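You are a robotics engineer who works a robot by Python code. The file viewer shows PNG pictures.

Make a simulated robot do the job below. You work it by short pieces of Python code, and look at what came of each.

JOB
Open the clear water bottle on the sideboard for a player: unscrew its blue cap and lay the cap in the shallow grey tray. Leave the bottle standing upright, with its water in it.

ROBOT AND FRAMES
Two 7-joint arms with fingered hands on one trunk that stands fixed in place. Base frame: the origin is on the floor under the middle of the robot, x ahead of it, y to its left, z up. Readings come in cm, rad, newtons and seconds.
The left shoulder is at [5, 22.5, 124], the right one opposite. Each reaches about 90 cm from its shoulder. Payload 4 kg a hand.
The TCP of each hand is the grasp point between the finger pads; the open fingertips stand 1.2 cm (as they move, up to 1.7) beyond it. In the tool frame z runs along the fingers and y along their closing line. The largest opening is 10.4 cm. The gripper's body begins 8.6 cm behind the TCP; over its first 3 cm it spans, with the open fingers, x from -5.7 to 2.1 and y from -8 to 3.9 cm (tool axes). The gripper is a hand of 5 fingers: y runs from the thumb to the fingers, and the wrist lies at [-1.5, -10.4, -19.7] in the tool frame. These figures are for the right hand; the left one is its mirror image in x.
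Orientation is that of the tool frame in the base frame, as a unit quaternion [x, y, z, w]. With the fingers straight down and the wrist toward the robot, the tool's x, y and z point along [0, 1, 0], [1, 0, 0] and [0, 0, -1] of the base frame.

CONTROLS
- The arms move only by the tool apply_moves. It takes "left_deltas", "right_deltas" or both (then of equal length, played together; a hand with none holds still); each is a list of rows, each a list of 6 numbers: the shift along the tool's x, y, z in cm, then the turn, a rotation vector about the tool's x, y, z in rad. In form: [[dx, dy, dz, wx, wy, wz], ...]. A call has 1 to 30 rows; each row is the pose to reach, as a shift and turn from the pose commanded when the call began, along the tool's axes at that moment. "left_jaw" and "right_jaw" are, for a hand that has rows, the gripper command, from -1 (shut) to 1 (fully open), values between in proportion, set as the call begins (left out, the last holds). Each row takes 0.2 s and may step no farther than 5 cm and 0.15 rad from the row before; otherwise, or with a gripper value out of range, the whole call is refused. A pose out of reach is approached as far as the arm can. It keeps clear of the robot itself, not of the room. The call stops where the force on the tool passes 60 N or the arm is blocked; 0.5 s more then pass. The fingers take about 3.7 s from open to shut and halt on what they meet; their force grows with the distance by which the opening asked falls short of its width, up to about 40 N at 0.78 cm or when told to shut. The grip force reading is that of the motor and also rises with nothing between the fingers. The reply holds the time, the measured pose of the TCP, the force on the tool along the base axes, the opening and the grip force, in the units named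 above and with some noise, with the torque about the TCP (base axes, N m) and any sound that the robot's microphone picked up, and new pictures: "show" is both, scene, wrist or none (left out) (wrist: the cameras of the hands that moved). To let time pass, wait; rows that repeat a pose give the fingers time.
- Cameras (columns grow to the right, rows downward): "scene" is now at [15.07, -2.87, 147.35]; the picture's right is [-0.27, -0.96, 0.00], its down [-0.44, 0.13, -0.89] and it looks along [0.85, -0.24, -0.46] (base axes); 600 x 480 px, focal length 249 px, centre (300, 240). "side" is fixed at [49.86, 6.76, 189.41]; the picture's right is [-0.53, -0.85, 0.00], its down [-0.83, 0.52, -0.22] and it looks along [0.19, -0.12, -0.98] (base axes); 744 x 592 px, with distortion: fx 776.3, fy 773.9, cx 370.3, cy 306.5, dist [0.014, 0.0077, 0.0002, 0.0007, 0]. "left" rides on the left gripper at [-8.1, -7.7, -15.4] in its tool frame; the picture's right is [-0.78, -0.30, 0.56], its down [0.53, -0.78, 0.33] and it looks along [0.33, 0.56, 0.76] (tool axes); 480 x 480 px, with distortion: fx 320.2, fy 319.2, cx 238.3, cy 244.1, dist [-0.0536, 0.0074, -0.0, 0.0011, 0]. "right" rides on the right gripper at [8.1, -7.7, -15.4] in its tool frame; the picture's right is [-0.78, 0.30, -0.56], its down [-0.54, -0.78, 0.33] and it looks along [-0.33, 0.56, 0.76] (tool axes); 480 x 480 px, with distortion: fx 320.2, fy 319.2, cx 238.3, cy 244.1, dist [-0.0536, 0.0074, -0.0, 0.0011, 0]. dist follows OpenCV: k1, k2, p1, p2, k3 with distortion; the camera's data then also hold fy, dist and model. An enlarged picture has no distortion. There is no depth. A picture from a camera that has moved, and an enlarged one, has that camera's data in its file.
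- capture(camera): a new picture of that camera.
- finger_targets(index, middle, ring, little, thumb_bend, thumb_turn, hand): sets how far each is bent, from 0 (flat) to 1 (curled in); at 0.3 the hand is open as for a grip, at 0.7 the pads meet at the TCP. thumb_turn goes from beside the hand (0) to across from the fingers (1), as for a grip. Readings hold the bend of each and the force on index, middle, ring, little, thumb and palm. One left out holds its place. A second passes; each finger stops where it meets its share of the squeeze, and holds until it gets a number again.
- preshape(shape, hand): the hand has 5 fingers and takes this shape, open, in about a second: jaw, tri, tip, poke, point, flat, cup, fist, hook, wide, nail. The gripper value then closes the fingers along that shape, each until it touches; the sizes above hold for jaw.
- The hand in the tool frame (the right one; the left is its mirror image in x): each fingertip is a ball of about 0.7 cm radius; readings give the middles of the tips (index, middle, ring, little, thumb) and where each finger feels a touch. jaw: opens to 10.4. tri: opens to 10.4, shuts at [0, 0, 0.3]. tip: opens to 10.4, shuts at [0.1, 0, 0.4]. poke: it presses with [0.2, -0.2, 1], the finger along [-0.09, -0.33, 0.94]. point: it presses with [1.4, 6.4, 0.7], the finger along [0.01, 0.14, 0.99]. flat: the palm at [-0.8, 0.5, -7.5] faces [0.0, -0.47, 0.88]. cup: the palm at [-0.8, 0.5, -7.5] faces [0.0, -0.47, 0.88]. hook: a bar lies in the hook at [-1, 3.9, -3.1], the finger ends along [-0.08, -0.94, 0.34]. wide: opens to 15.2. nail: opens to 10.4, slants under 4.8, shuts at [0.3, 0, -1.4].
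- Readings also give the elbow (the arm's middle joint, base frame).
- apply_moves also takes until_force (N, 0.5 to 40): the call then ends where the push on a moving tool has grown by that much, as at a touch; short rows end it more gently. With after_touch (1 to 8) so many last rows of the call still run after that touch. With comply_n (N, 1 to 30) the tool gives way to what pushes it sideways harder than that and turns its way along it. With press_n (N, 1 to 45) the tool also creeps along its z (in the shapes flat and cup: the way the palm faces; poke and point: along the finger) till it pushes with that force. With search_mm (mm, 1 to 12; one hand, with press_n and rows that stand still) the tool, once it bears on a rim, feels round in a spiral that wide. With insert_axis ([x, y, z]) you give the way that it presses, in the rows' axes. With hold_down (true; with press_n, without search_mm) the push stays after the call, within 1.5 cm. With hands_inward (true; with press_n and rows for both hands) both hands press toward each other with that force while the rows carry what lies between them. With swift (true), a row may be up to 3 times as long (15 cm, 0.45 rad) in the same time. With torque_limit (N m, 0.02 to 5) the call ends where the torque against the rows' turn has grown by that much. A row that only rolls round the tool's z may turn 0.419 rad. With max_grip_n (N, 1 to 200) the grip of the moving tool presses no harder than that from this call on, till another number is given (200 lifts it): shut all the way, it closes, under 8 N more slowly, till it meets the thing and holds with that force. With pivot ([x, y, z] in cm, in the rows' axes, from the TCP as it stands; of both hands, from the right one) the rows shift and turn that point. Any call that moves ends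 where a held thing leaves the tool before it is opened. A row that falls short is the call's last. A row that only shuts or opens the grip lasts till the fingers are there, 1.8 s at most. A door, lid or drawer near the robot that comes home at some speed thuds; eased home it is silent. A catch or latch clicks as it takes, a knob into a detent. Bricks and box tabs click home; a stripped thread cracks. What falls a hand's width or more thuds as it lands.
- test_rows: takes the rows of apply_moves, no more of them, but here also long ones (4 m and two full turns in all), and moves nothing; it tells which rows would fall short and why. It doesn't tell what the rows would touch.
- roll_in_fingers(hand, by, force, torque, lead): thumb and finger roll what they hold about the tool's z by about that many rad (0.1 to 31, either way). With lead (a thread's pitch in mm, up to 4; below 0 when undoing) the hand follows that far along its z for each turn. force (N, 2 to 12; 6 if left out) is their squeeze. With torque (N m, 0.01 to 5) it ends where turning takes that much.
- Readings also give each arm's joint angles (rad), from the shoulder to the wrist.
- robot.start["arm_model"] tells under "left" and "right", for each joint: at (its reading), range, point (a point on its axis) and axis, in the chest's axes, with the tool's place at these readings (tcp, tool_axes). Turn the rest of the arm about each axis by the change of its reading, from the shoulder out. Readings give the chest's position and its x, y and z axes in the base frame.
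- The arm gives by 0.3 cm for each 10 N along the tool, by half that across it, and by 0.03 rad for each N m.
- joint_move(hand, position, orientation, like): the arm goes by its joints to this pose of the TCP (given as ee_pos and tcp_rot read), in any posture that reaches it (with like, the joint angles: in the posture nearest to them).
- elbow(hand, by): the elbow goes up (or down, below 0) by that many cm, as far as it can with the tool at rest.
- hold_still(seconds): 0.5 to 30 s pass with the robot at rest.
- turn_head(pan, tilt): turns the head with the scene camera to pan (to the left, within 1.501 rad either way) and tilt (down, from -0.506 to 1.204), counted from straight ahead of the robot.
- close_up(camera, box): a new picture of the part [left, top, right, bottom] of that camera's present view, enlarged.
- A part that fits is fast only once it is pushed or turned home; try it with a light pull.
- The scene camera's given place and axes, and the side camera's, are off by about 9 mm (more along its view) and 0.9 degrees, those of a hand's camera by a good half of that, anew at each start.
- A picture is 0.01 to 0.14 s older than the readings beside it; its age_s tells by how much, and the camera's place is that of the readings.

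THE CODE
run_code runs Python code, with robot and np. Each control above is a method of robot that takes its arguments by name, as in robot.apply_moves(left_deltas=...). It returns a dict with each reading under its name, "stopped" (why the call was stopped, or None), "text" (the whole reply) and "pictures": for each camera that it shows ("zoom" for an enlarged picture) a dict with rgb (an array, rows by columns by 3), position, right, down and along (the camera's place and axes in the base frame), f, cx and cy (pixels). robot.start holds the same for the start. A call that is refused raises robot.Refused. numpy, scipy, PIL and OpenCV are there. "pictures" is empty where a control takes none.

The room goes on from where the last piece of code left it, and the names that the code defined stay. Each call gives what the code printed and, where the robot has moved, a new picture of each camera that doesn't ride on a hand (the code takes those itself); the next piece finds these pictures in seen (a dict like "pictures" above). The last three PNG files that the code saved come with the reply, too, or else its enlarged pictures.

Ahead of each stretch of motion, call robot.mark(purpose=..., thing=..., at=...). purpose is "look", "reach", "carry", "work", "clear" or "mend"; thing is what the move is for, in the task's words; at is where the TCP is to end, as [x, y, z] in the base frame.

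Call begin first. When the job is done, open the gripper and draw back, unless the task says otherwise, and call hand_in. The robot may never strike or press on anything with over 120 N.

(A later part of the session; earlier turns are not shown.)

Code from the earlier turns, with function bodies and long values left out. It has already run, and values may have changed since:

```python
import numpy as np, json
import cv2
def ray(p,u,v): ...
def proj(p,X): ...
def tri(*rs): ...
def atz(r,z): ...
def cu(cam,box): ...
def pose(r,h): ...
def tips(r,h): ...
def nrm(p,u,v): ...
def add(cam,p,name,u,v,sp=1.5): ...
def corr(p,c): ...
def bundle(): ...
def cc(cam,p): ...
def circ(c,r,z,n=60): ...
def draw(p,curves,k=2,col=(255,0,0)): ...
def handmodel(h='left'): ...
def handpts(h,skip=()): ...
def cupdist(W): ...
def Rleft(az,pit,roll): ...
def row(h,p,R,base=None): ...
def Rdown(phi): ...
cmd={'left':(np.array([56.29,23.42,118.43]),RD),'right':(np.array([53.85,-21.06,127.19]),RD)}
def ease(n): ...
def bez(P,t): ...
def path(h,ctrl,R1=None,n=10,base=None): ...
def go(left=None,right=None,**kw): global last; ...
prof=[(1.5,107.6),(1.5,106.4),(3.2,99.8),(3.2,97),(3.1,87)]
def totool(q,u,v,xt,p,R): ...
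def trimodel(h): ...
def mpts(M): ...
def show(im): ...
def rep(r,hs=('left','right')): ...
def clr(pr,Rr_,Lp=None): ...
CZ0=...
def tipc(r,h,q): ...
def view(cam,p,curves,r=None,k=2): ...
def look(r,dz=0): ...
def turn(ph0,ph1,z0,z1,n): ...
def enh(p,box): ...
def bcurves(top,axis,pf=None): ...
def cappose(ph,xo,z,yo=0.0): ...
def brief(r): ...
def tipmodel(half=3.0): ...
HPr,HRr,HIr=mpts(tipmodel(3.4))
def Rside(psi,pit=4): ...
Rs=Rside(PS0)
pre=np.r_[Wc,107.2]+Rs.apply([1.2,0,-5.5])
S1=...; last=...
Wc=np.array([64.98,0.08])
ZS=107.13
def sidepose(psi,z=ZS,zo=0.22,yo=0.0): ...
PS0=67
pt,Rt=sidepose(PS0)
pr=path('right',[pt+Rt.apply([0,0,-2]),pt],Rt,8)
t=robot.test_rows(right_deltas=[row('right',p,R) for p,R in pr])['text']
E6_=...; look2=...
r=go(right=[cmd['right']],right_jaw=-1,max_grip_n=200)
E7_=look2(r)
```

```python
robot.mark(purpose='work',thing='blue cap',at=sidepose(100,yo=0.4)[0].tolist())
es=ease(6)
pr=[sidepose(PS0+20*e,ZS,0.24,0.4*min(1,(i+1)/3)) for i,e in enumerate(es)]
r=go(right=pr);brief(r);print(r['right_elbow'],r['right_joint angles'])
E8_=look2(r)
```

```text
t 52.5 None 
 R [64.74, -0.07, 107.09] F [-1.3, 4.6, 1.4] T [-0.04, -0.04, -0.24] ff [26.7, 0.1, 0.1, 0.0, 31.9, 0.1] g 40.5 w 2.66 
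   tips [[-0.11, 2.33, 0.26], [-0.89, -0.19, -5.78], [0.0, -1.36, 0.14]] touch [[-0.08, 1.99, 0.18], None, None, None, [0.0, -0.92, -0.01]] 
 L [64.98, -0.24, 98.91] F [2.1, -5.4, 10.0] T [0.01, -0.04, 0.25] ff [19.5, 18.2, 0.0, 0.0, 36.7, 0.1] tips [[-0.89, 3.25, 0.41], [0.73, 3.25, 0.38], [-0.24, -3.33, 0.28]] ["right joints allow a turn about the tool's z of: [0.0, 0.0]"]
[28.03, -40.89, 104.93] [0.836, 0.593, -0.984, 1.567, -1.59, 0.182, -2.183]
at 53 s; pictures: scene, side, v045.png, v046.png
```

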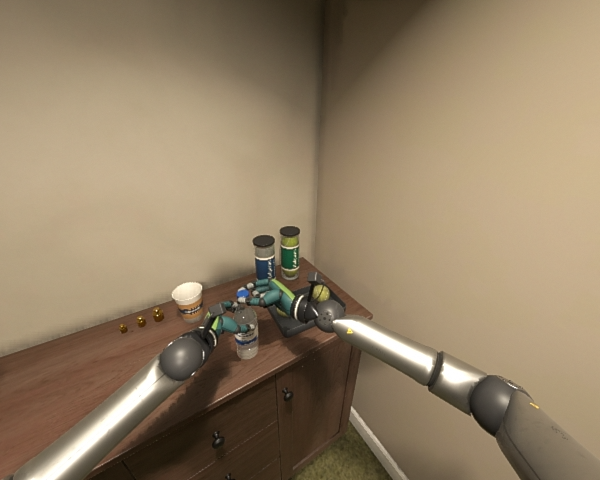

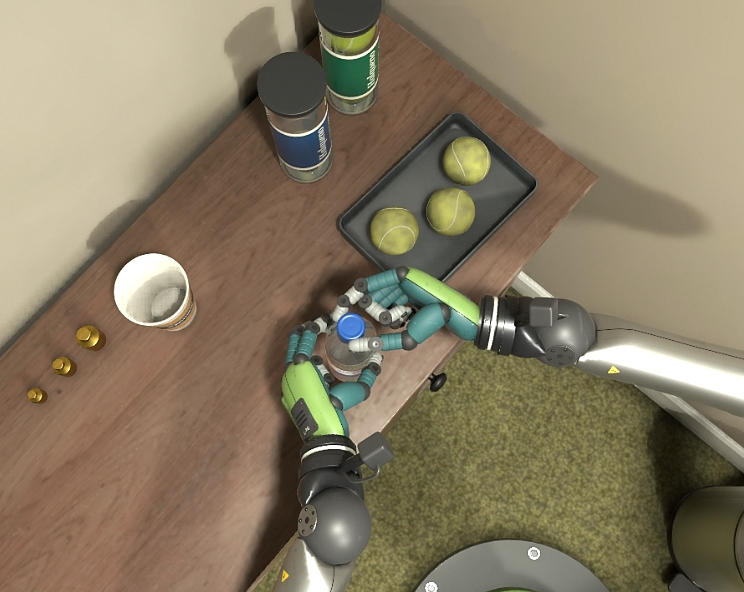

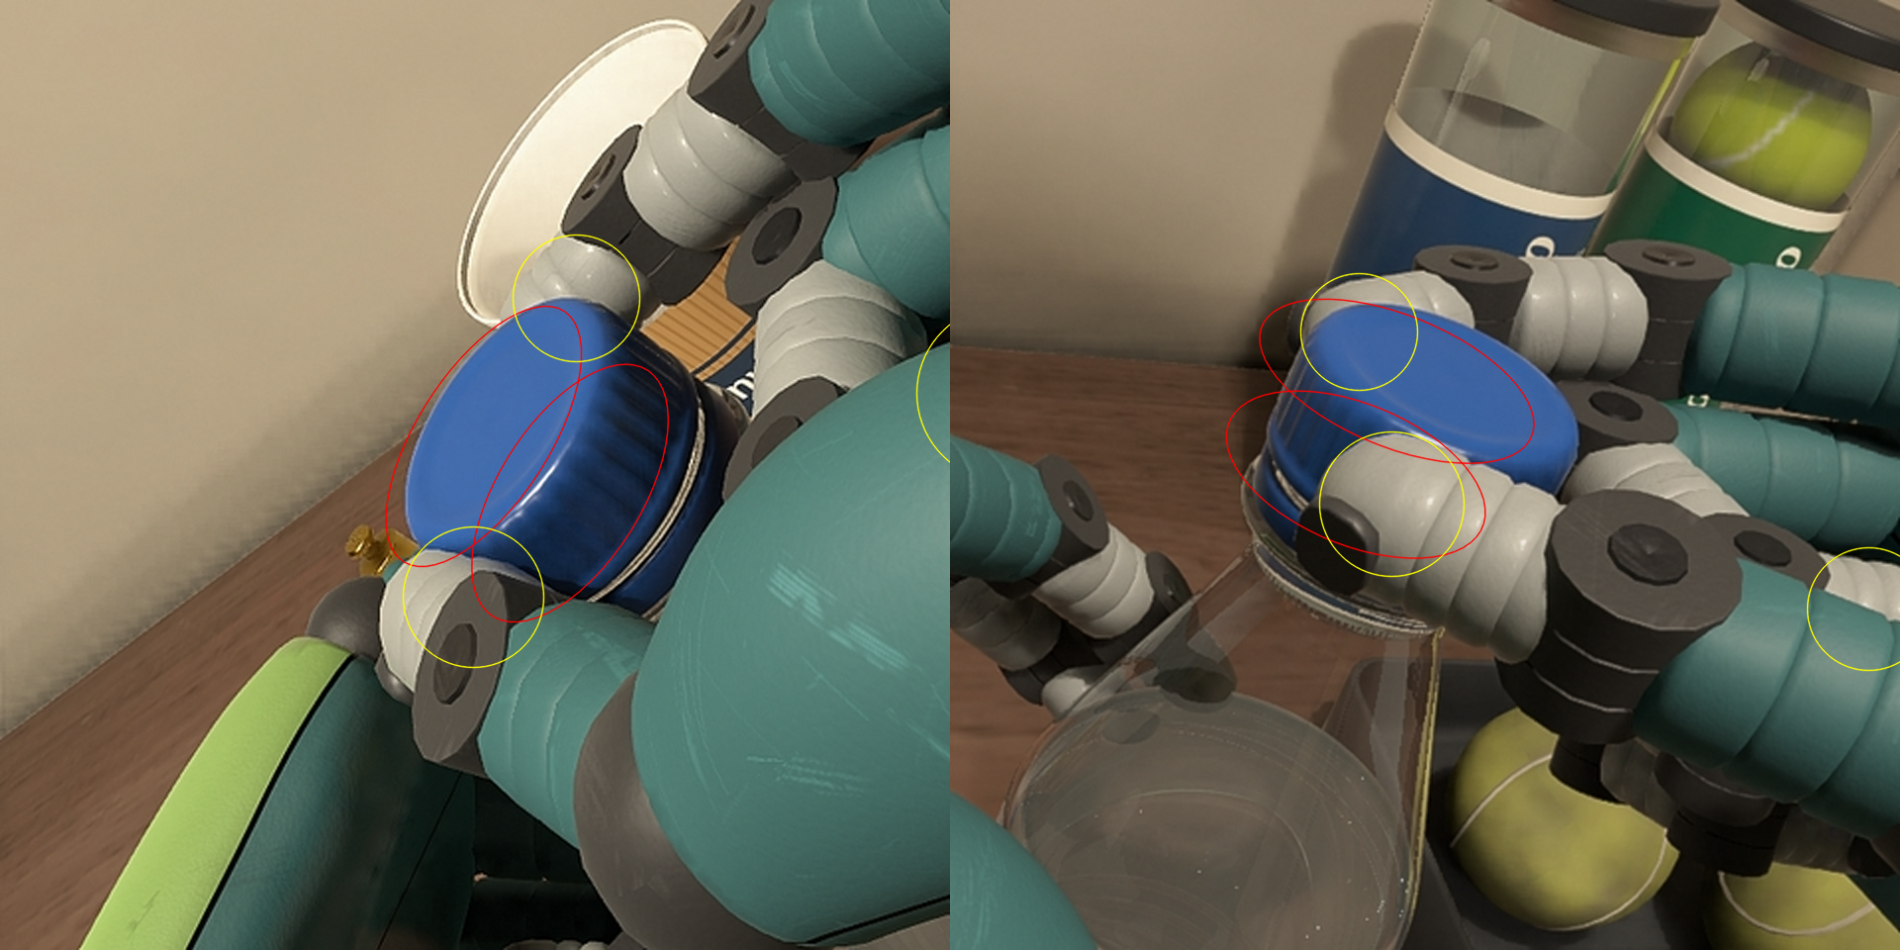

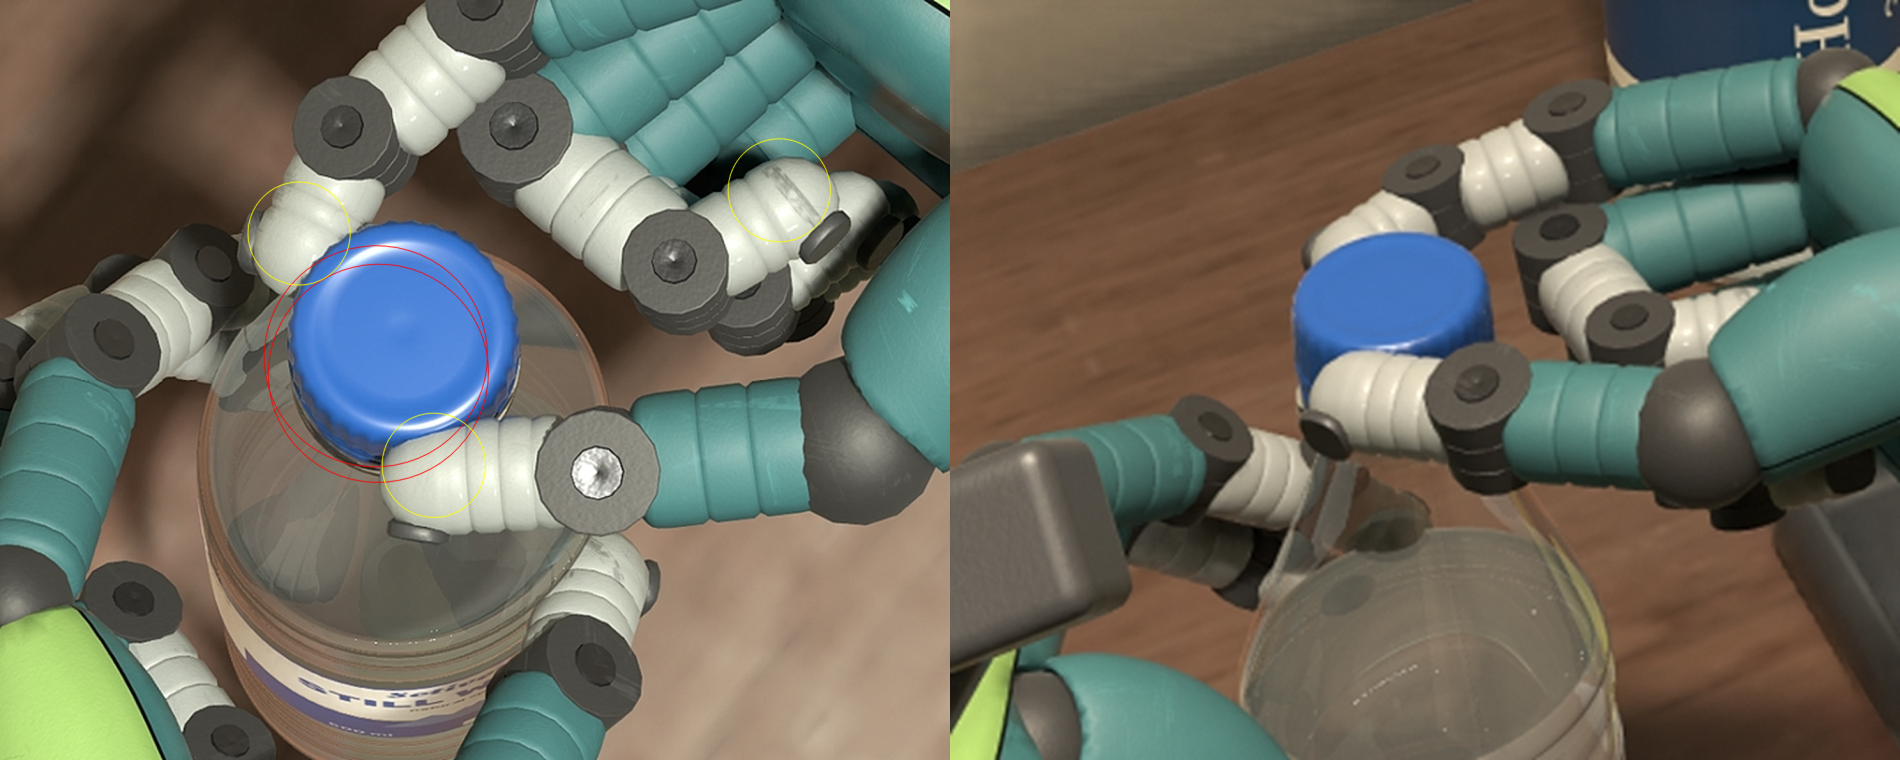

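```python
from scipy.ndimage import map_coordinates
def capfit(p,z=107.4):
    q=cc('side',p);im=p['rgb'].astype(float);bl=im[...,2]-im[...,0]
    m=(bl>90).astype(np.uint8);n,lab,st,cen=cv2.connectedComponentsWithStats(m);k=1+np.argmax(st[1:,4])
    c=atz(ray(q,*cen[k]),z)
    th=np.radians(np.arange(0,360,0.5));rs=np.linspace(1.2,1.8,60)
    P=np.stack([c[0]+rs[:,None]*np.cos(th),c[1]+rs[:,None]*np.sin(th),np.full((60,720),z)],-1)
    uv=proj(q,P.reshape(-1,3))
    U=np.stack([map_coordinates(im[...,j],[uv[:,1],uv[:,0]],order=1).reshape(60,720) for j in range(3)],-1)
    return c,U
def ribphase(U,a0,a1,N):
    b=np.clip((U[...,2]-U[...,0])/100,0,1).sum(0);b=np.r_[b,b];i=np.arange(int(a0*2),int(a1*2));th=np.radians(i/2)
    y=b[i]-np.polyval(np.polyfit(th-th.mean(),b[i],3),th-th.mean());w=np.hanning(len(i))
    zc=(y*w*np.exp(1j*N*th)).sum()/w.sum();return abs(zc),np.degrees(np.angle(zc))/N
Us=[capfit(p) for p in (CZ0['side'],S1,E6_[1],E7_[1],E8_[1])]
for c,U in Us: print(c,[(N,np.round(ribphase(U,290,440,N),2).tolist()) for N in (28,30,32,36)])
show(np.vstack([cv2.resize(np.roll(U,240,1)[::-1].astype(np.uint8),(1800,150),interpolation=cv2.INTER_CUBIC) for c,U in Us]))
show(np.hstack([cv2.resize(E[0]['rgb'][130:370,160:400],None,fx=3.9,fy=3.9,interpolation=cv2.INTER_CUBIC) for E in (E7_,E8_)]))
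```

```text
[ 65.09   0.17 107.4 ] [(28, [0.05, 3.81]), (30, [0.15, -3.46]), (32, [0.47, -2.66]), (36, [0.09, -2.26])]
[ 64.95   0.07 107.4 ] [(28, [0.06, -0.12]), (30, [0.09, -5.4]), (32, [0.37, -4.71]), (36, [0.11, -3.52])]
[ 64.96   0.07 107.4 ] [(28, [0.04, 1.01]), (30, [0.15, -5.56]), (32, [0.43, -4.56]), (36, [0.12, -3.1])]
[ 65.12  -0.05 107.4 ] [(28, [0.05, 4.72]), (30, [0.22, -5.52]), (32, [0.41, -4.36]), (36, [0.07, -2.2])]
[ 65.09  -0.42 107.4 ] [(28, [0.04, 4.22]), (30, [0.18, -3.31]), (32, [0.4, -2.41]), (36, [0.01, -2.06])]
at 53 s; pictures: v047.png, v048.png
```

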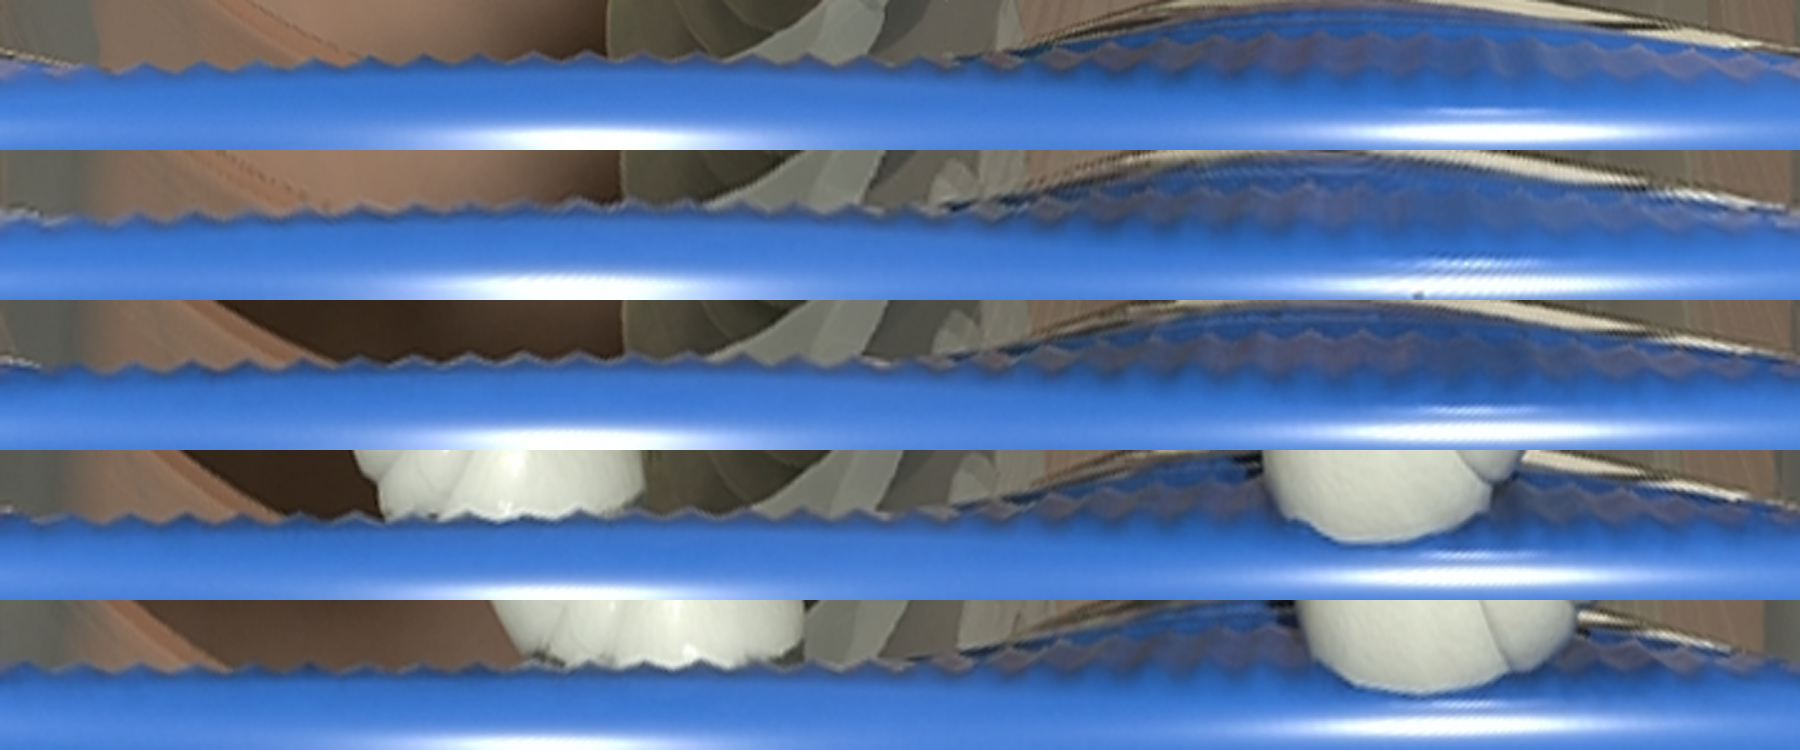

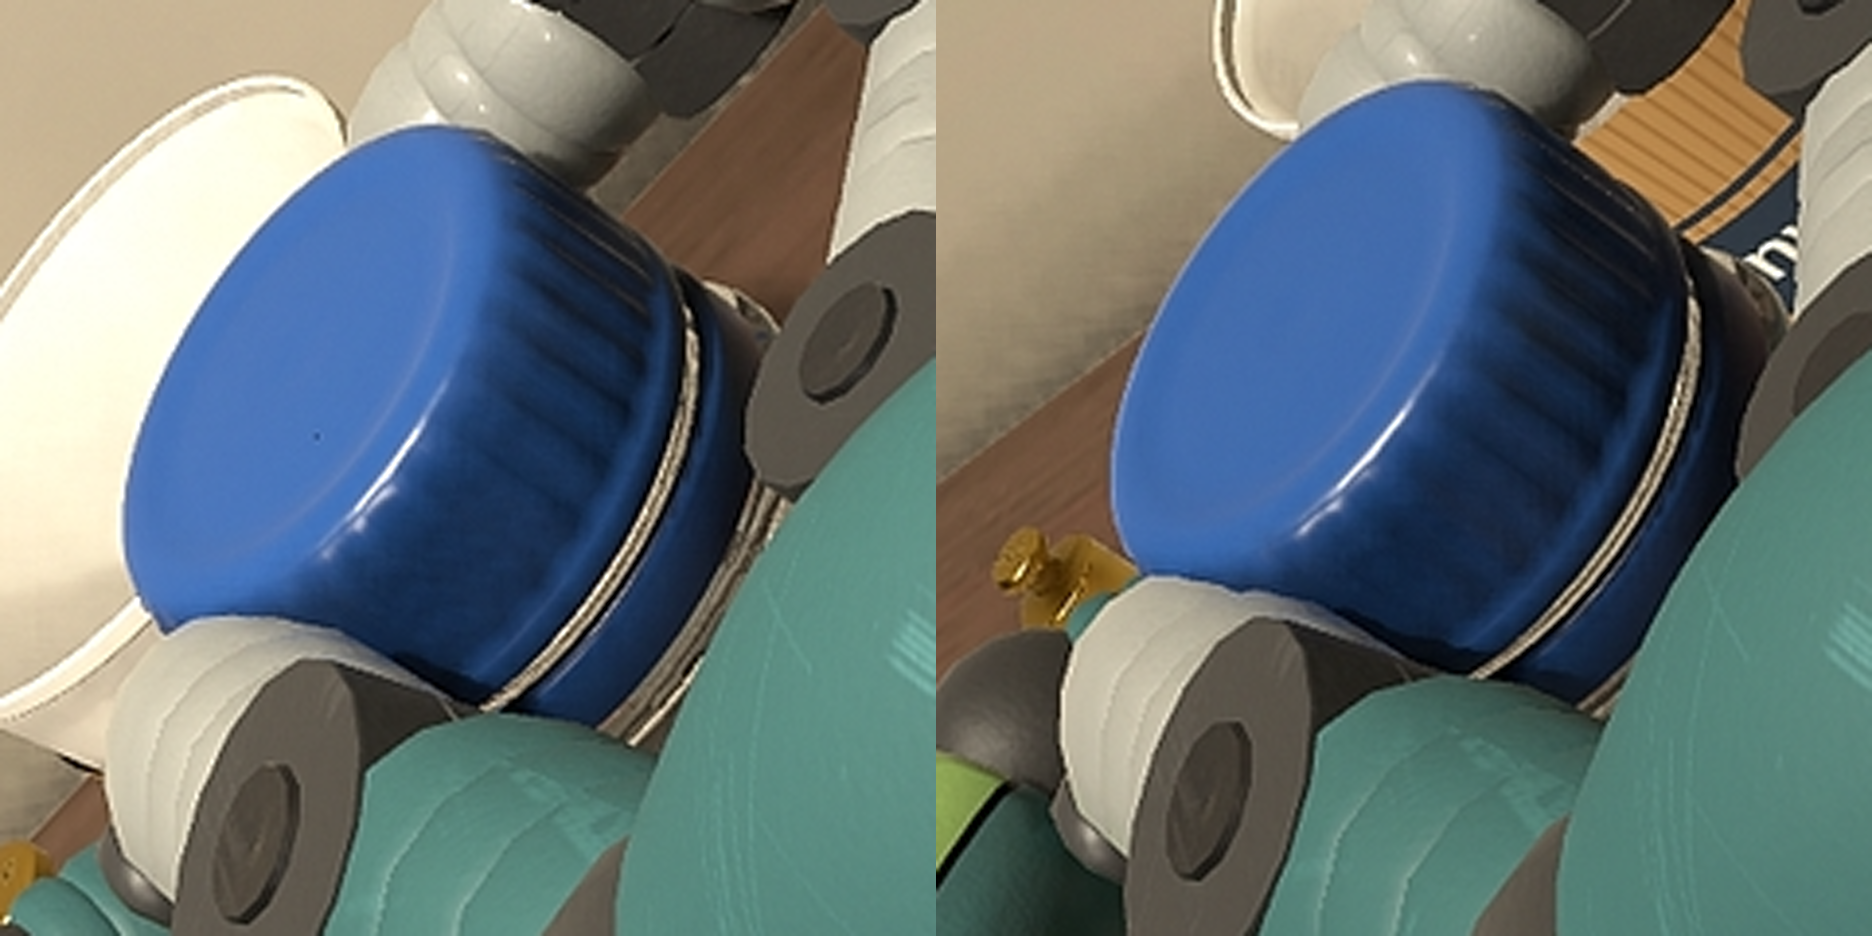

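```python
def tri3(E,sd,sc,lf):
    return tri(ray(cc('side',E[1]),sd[0]*744/950,sd[1]*E[1]['rgb'].shape[0]/760),ray(cc('scene',E[3]),(sc[0]-950)*600/950,sc[1]*480/760),ray(cc('left',E[2]),(lf[0]-950)*480/950,lf[1]*480/950))
p,R=pose(last,'right')
for n,a,b,c in [('thumb ip',(597,470),(1478,381),(1647,552)),('idx dip',(343,124),(1418,166),(1474,261)),('idx pip',(478,5),(1566,105),(1668,256)),('mid pip',(514,124),(1557,227),(1615,404)),('mid dip',(675,262),(1628,316),(1762,547)),('cap top',(402,330),(1391,288),(1445,385))]:
    Xp,e=tri3(E8_,a,b,c);print(n,Xp,e,R.inv().apply(Xp-p))
print(last['right_bend'])
for pit in (4,11):
    pass
def Rside2(psi,pit): return Rside(psi,pit)
rows=[row('right',np.r_[Wc,107.0]+Rside(ps,11).apply([0,-0.3,1.1]),Rside(ps,11)) for ps in (87,77,70,65,80,95,105,115,125,135,145)]
print(robot.test_rows(right_deltas=rows)['text'])
```

```text
thumb ip [ 62.05  -1.63 108.15] [0.06, 0.13, 0.09] [ 0.93 -2.59 -1.8 ]
idx dip [ 67.88  -1.18 107.92] [0.03, 0.11, 0.09] [ 0.77  3.2  -0.97]
idx pip [ 68.19  -3.6  108.46] [0.09, 0.13, 0.08] [ 1.14  3.67 -3.4 ]
mid pip [ 66.83  -3.25 107.06] [0.03, 0.1, 0.08] [-0.24  2.28 -3.04]
mid dip [ 64.03  -4.09 107.27] [0.05, 0.13, 0.09] [-0.11 -0.46 -4.06]
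cap top [ 65.12  -0.47 107.68] [0.08, 0.16, 0.11] [ 0.56  0.4  -0.42]
[0.58, 1.0, 1.0, 1.0, 0.62, 1.0]
right hand would fall short: row 10, 11 (row 10: joint 7 at its end (1 is at the shoulder); short by 0.2 cm and 0.209 rad; no clear posture reaches the last pose from here; it does with the tool turned by [0.087, -0.052, -0.506] rad about the base axes)
right fingertips at the last pose, as now bent (base frame): [[65.0, 2.5, 106.5], [68.6, -3.1, 106.8], [69.3, -4.0, 105.4], [69.8, -4.3, 104.3], [63.0, -0.6, 106.6]]
at 53 s; pictures: scene, side
```

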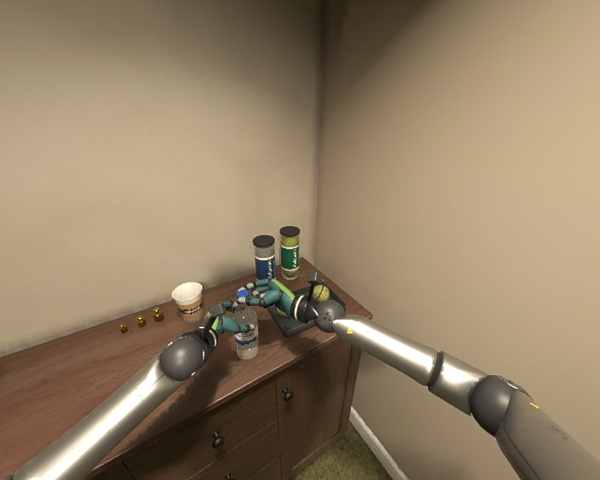

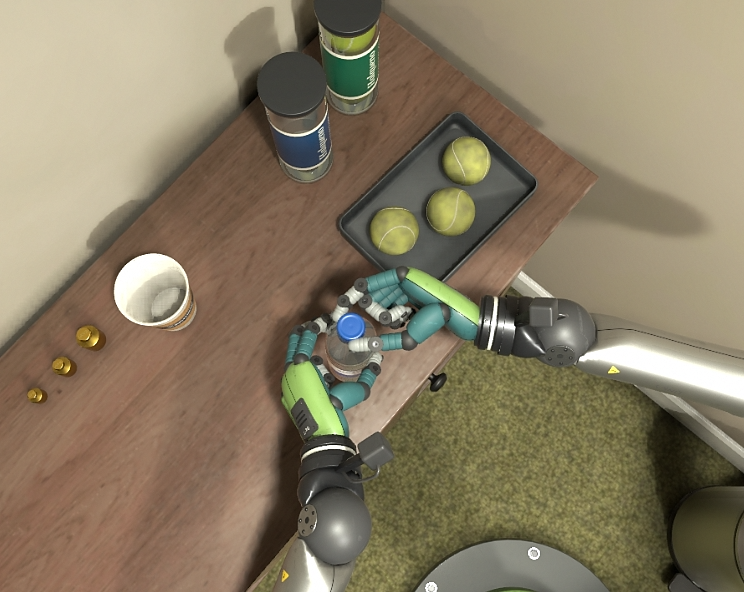

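```python
def nest(psi,zc,yc=0.1,pit=12,h=107.08):
    # cap axis passes at tool z=zc, y=yc; fingertips (tool z=0.25) at height h
    R=Rside(psi,pit);f=np.array([np.cos(np.radians(psi)),np.sin(np.radians(psi)),0])
    return (np.r_[Wc,h+0.25*np.sin(np.radians(pit))]-f*zc*np.cos(np.radians(pit))-R.apply([0,yc,0]),R)
PS0=72
pt,Rt=nest(PS0,-0.75)
robot.mark(purpose='mend',thing='blue cap',at=pt.tolist())
r=go(right=[cmd['right']],right_jaw=-0.15);brief(r)
if max(r['right_finger forces'])<3:
    r=go(right=path('right',[pt],Rt,6));brief(r);print(r['right_elbow'],r['right_joint angles'],pt)
E9_=look2(r)
```

```text
t 54.4 None 
 R [64.77, -0.07, 107.11] F [-0.1, 0.0, -0.3] T [0.01, 0.01, -0.02] ff [0.0, 0.0, 0.0, 0.0, 0.0, 0.0] g 0.0 w 4.6 
   tips [[0.01, 2.92, 0.45], [-0.9, -0.39, -4.8], [0.06, -2.96, 0.29]] touch None 
 L [64.97, -0.02, 98.88] F [0.2, -0.7, 11.0] T [-0.04, 0.09, 0.01] ff [18.8, 19.3, 0.0, 0.0, 36.1, 0.0] tips [[-0.89, 3.25, 0.41], [0.73, 3.25, 0.38], [-0.17, -3.36, 0.44]] ["right joints allow a turn about the tool's z of: [0.0, 0.0]"]
t 56.2 None 
 R [65.1, 0.76, 107.04] F [-0.5, -0.4, 0.7] T [-0.02, 0.01, 0.0] ff [0.0, 0.0, 0.0, 0.1, 0.0, 0.1] g 0.0 w 4.48 
   tips [[-0.04, 2.85, 0.41], [-0.9, -0.39, -4.8], [0.06, -2.96, 0.29]] touch None 
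 L [64.97, -0.02, 98.88] F [0.1, 0.8, 11.0] T [-0.06, 0.13, 0.05] ff [18.8, 19.1, 0.0, 0.0, 36.1, 0.0] tips [[-0.89, 3.25, 0.41], [0.73, 3.25, 0.38], [-0.17, -3.36, 0.44]] ["right joints allow a turn about the tool's z of: [4.538, -2.618]"]
[25.12, -34.07, 97.65] [0.602, 0.365, -0.632, 1.74, -2.693, 0.604, -1.482] [ 65.11   0.81 107.13]
at 56 s; pictures: scene, side, v049.png, v050.png
```

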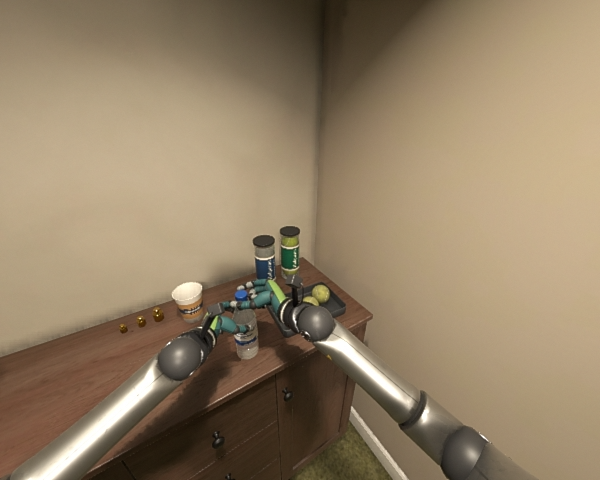

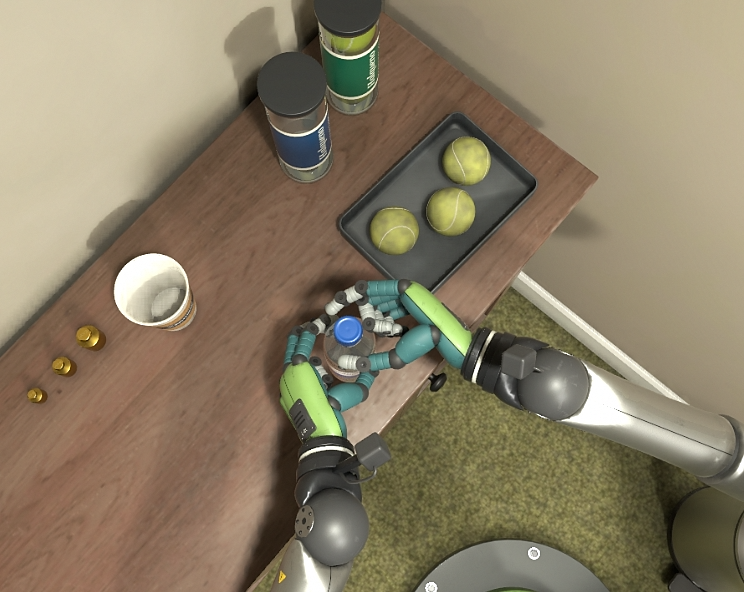

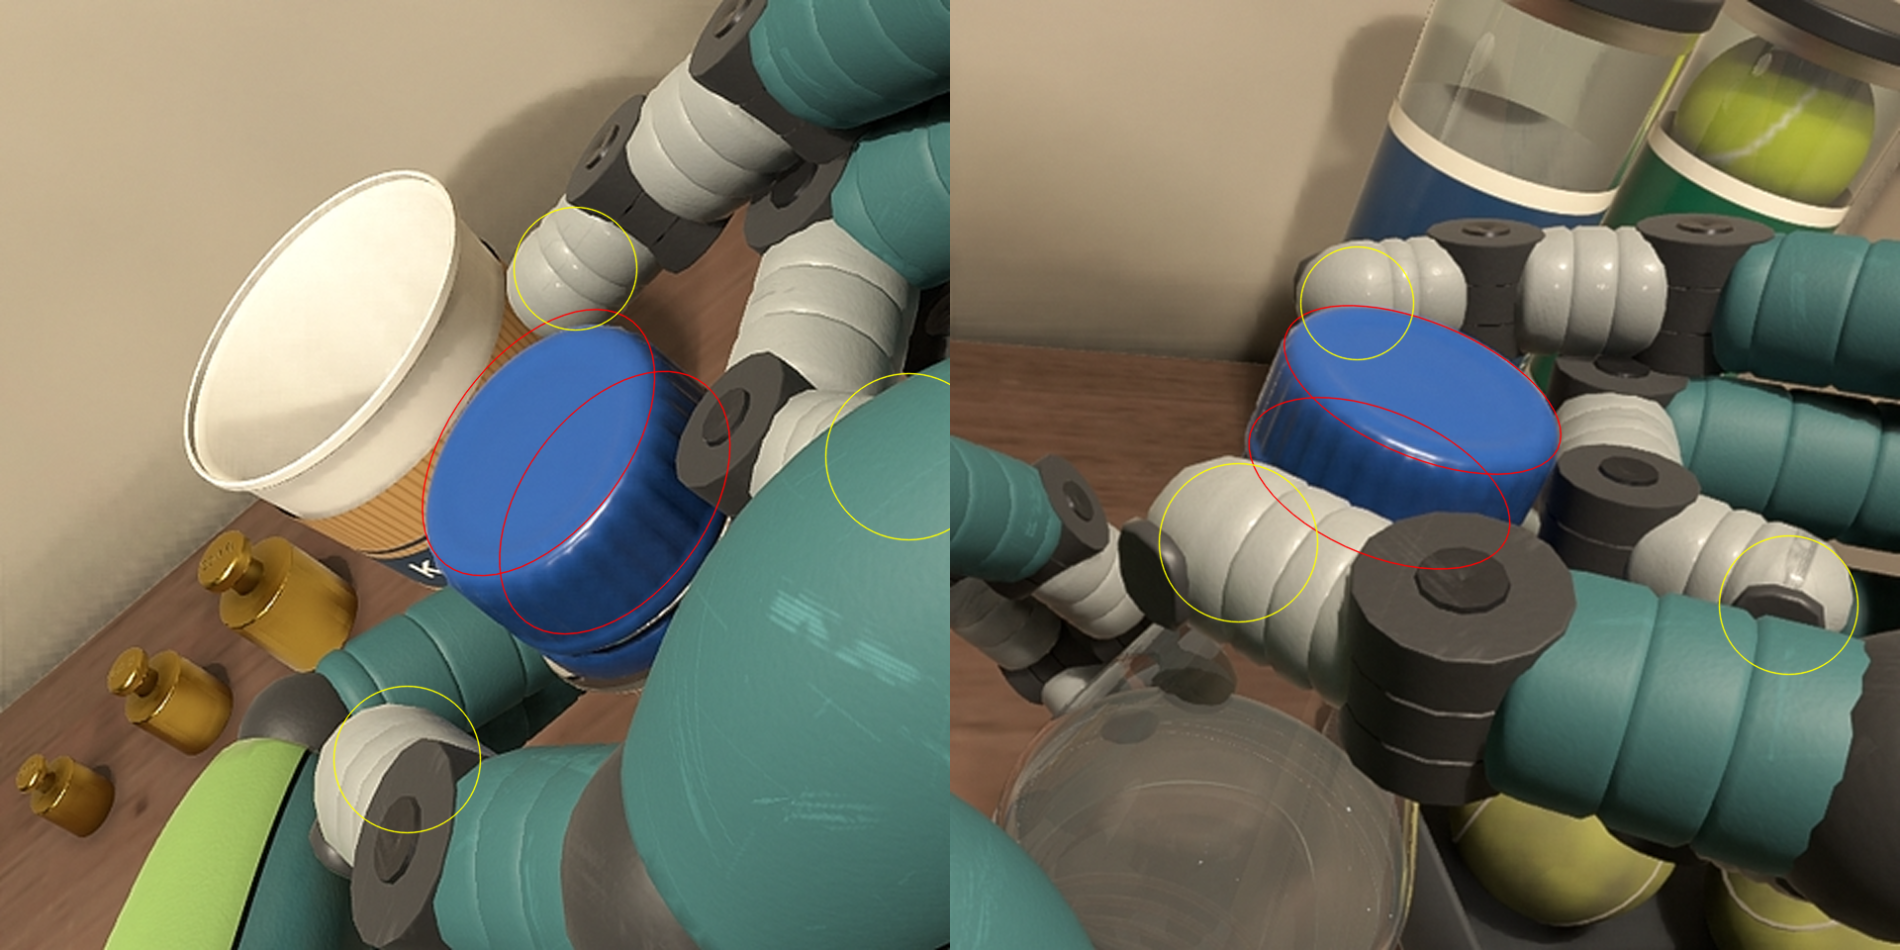

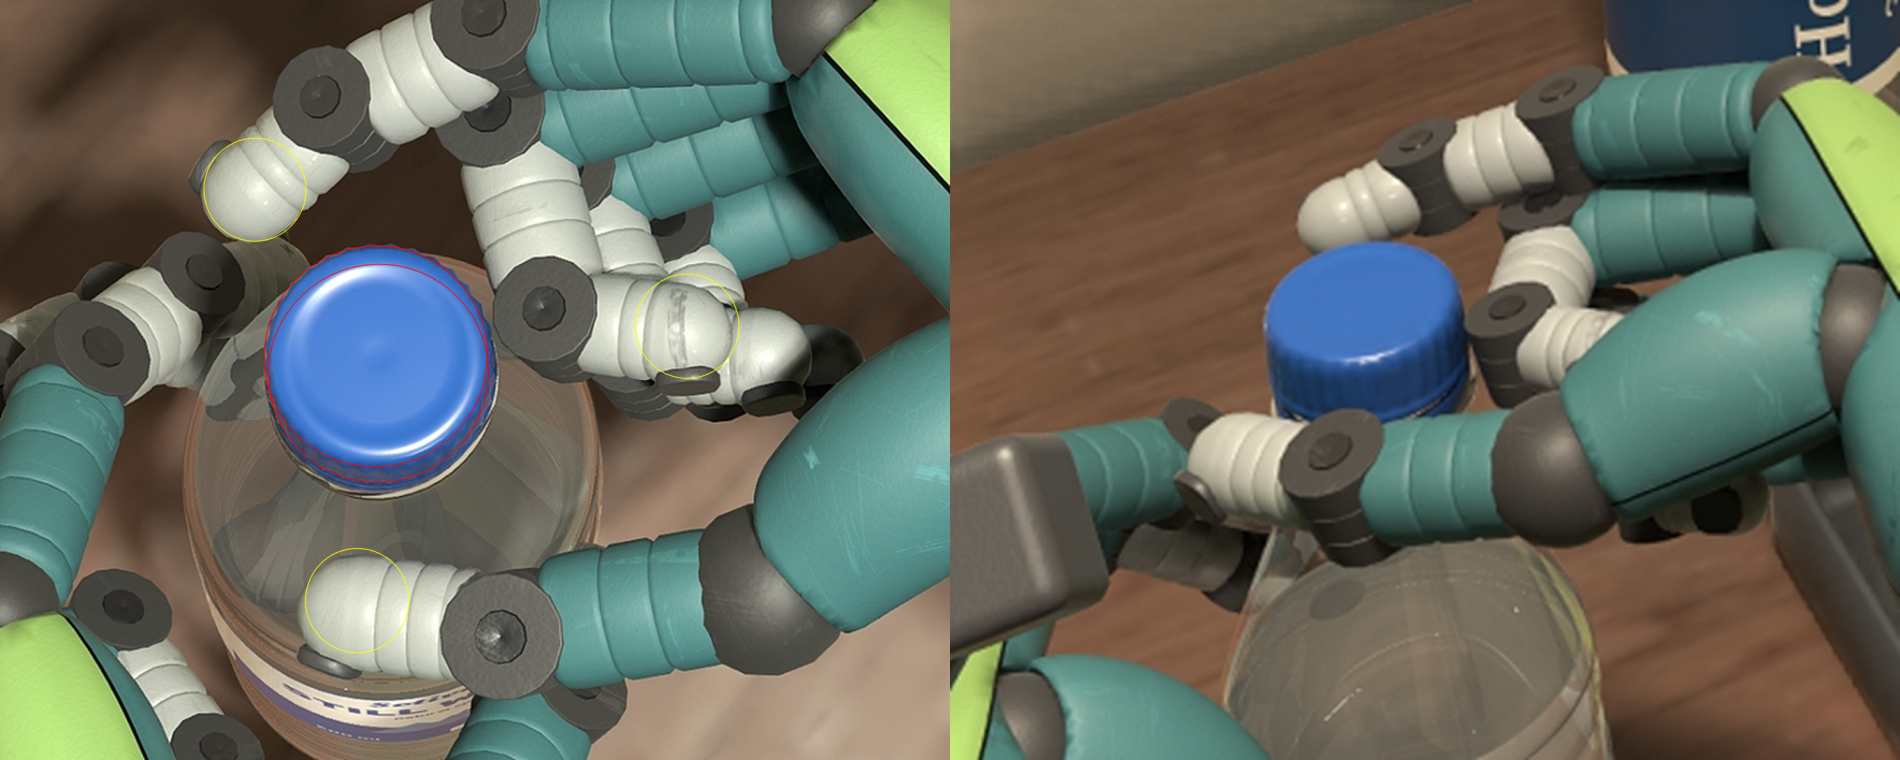

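```python
pr=[nest(PS0,-0.75-0.5*e,0.1+0.15*e,12,107.06) for e in np.linspace(0,1,10)]
r=go(right=pr,right_jaw=-1,max_grip_n=200);brief(r);print(r['right_bend'])
E10_=look2(r)
```

```text
t 59.9 None 
 R [65.05, 1.39, 106.94] F [-1.0, 1.7, 0.3] T [0.02, 0.03, 0.07] ff [28.4, 5.1, 0.0, 0.0, 33.1, 0.1] g 40.1 w 2.02 
   tips [[0.09, 1.54, 0.23], [-0.8, -0.27, -5.87], [0.02, -1.01, 0.08]] touch [[0.19, 1.62, -0.59], [-0.92, 1.1, -2.75], None, None, [0.04, -0.93, -0.73]] 
 L [64.88, -0.19, 98.91] F [0.3, -2.4, 11.6] T [-0.08, 0.17, -0.08] ff [19.2, 19.1, 0.0, 0.0, 36.1, 0.1] tips [[-0.89, 3.25, 0.41], [0.73, 3.25, 0.38], [0.02, -3.32, 0.32]] ["right joints allow a turn about the tool's z of: [4.363, -2.618]"]
[0.66, 1.0, 1.0, 1.0, 0.64, 1.0]
at 60 s; pictures: scene, side, v051.png, v052.png
```

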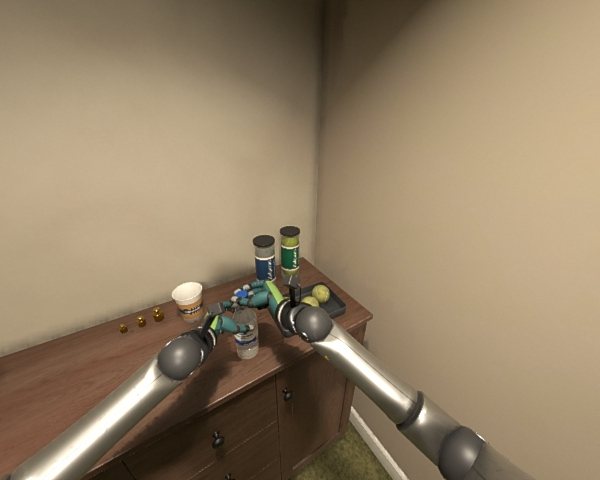

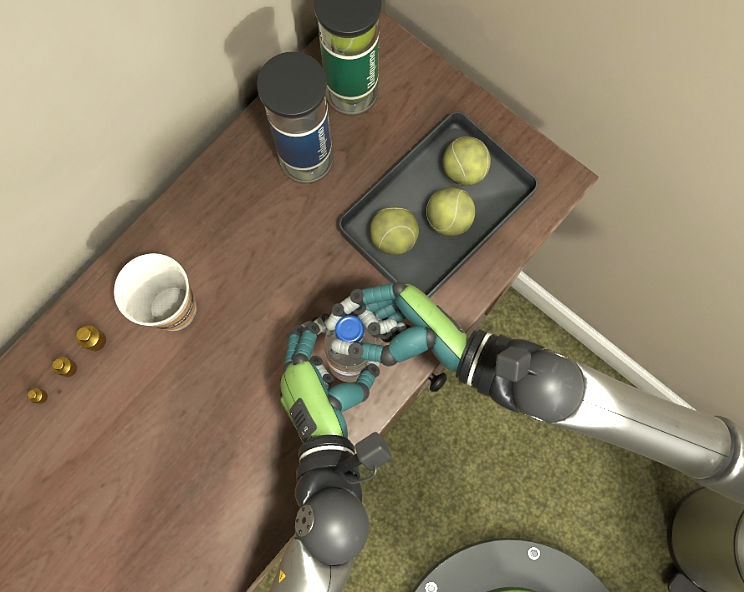

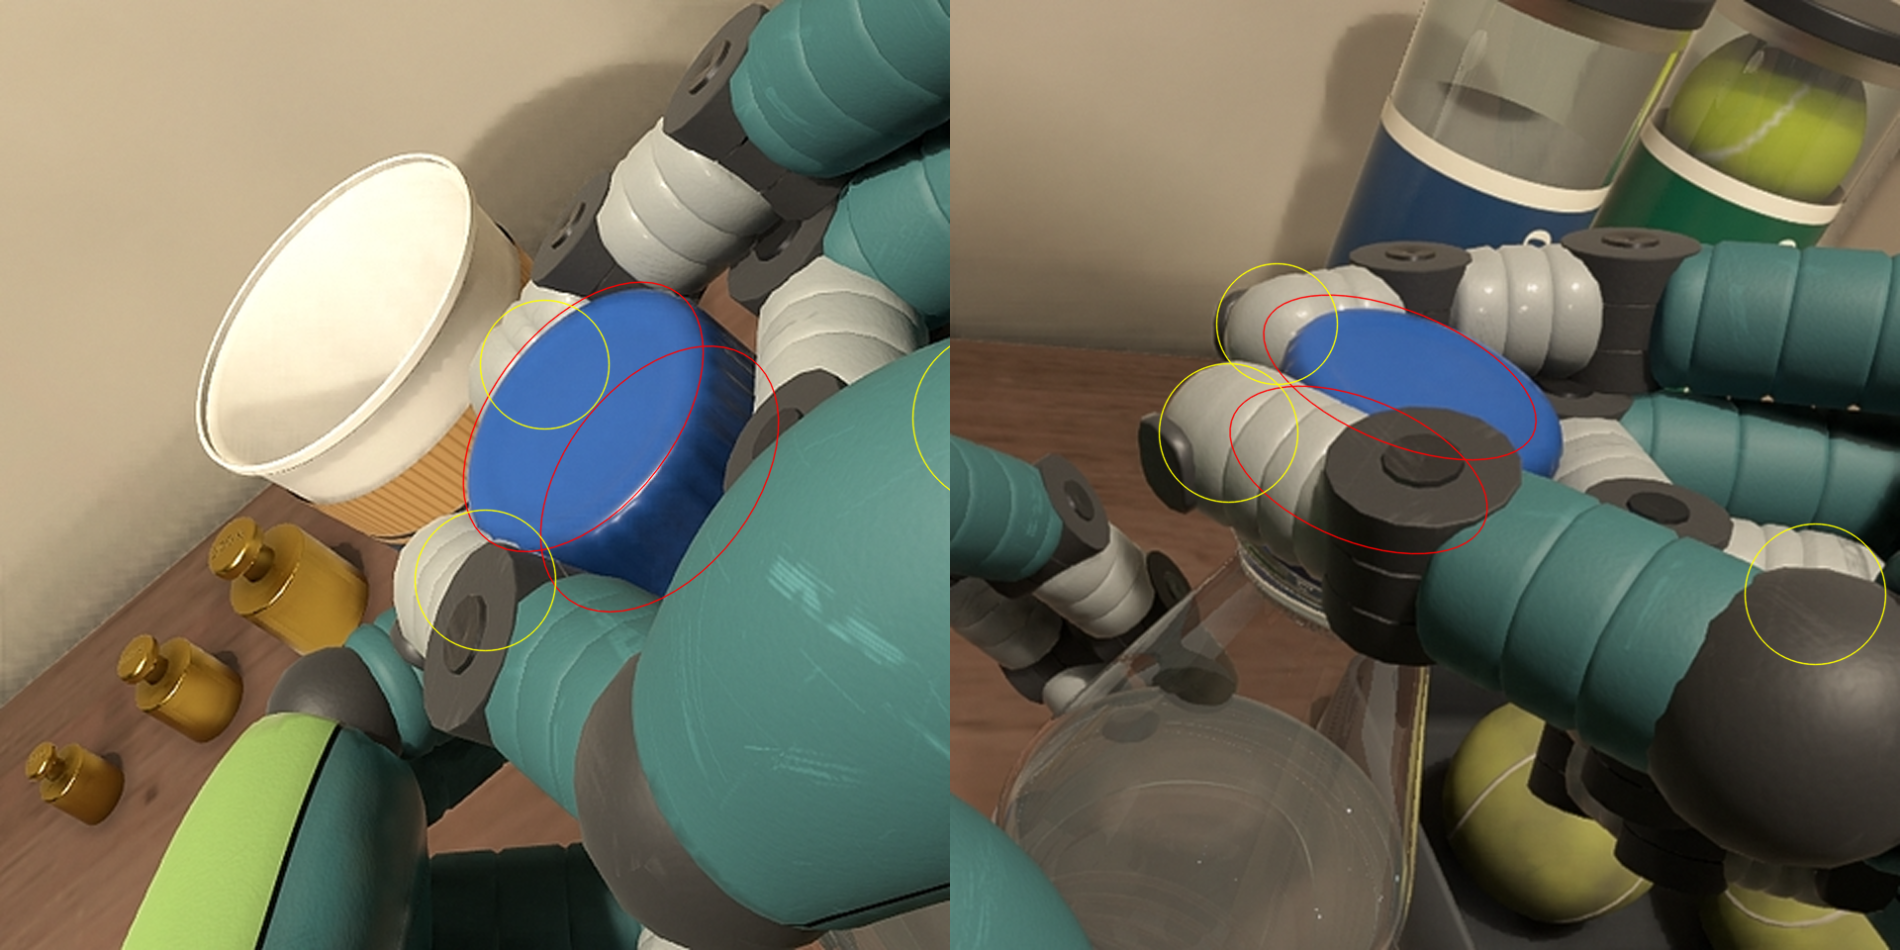

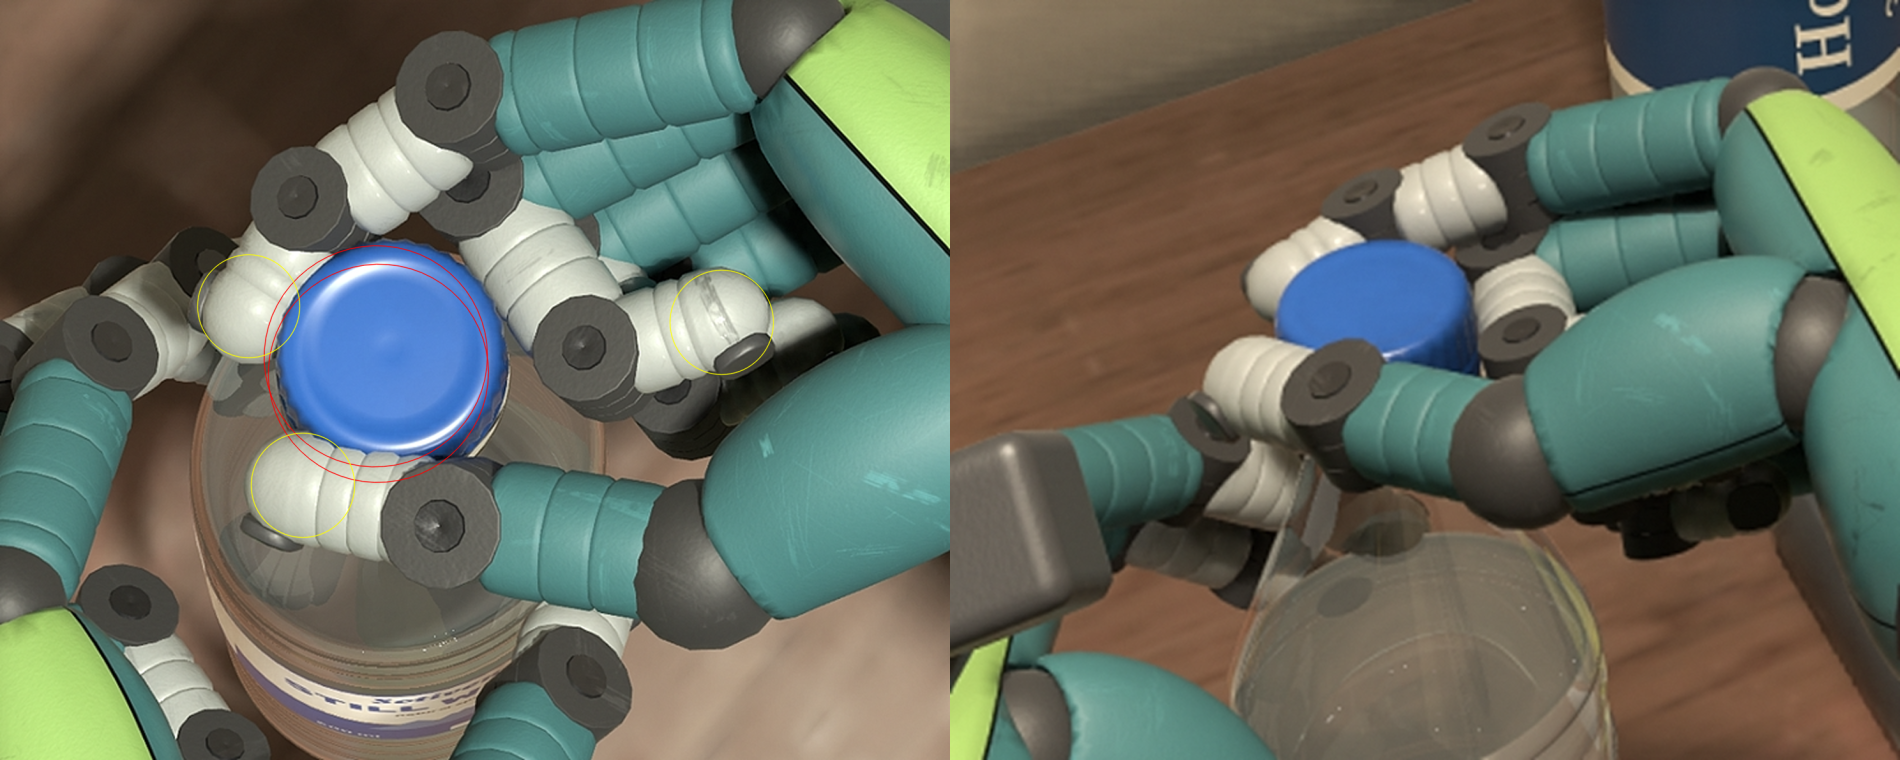

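```python
robot.mark(purpose='work',thing='blue cap',at=nest(120,-1.5,0.3)[0].tolist())
pr=[nest(PS0+22*e,-1.25-0.3*min(1,(i+1)/3),0.3,12,107.06) for i,e in enumerate(ease(6))]
r=go(right=pr);brief(r);print(r['right_bend'],r['right_elbow'],r['right_joint angles'])
E11_=look2(r)
for E in (E9_,E10_,E11_):
    c,U=capfit(E[1]);print(c,[np.round(ribphase(U,a,a+70,32),2).tolist() for a in (20,60,200,240,290)])
```

```text
t 62.2 None 
 R [64.59, 1.48, 106.78] F [1.7, 0.8, -2.2] T [-0.01, -0.06, -0.5] ff [28.5, 26.4, 0.0, 0.0, 36.9, 0.0] g 40.0 w 1.99 
   tips [[0.14, 1.42, 0.17], [-0.79, -0.22, -6.17], [0.19, -1.02, 0.07]] touch [[0.06, 1.39, -0.31], [-0.9, 1.3, -2.67], None, None, [0.22, -1.05, -0.87]] 
 L [65.15, -0.07, 98.87] F [-1.5, -1.4, 10.7] T [-0.05, -0.09, 0.54] ff [18.0, 19.2, 0.0, 0.1, 38.2, 0.0] tips [[-0.89, 3.25, 0.41], [0.95, 3.36, 0.3], [-0.24, -3.41, 0.32]] ["right joints allow a turn about the tool's z of: [2.443, 0.0]"]
[0.67, 1.0, 1.0, 1.0, 0.64, 1.0] [30.21, -40.29, 107.08] [0.948, 0.578, -1.045, 1.51, -1.464, 0.333, -2.339]
[ 64.95   0.04 107.4 ] [[0.71, -5.11], [0.79, -5.12], [0.72, -3.79], [0.66, -3.12], [0.42, -3.39]]
[ 64.97  -0.16 107.4 ] [[0.57, -4.52], [0.77, -4.63], [0.82, 4.85], [0.5, 5.57], [0.3, -5.01]]
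[ 65.04  -0.03 107.4 ] [[0.33, 0.72], [0.76, 0.51], [0.78, -1.66], [0.48, -1.2], [0.32, -0.46]]
at 62 s; pictures: scene, side, v053.png, v054.png
```

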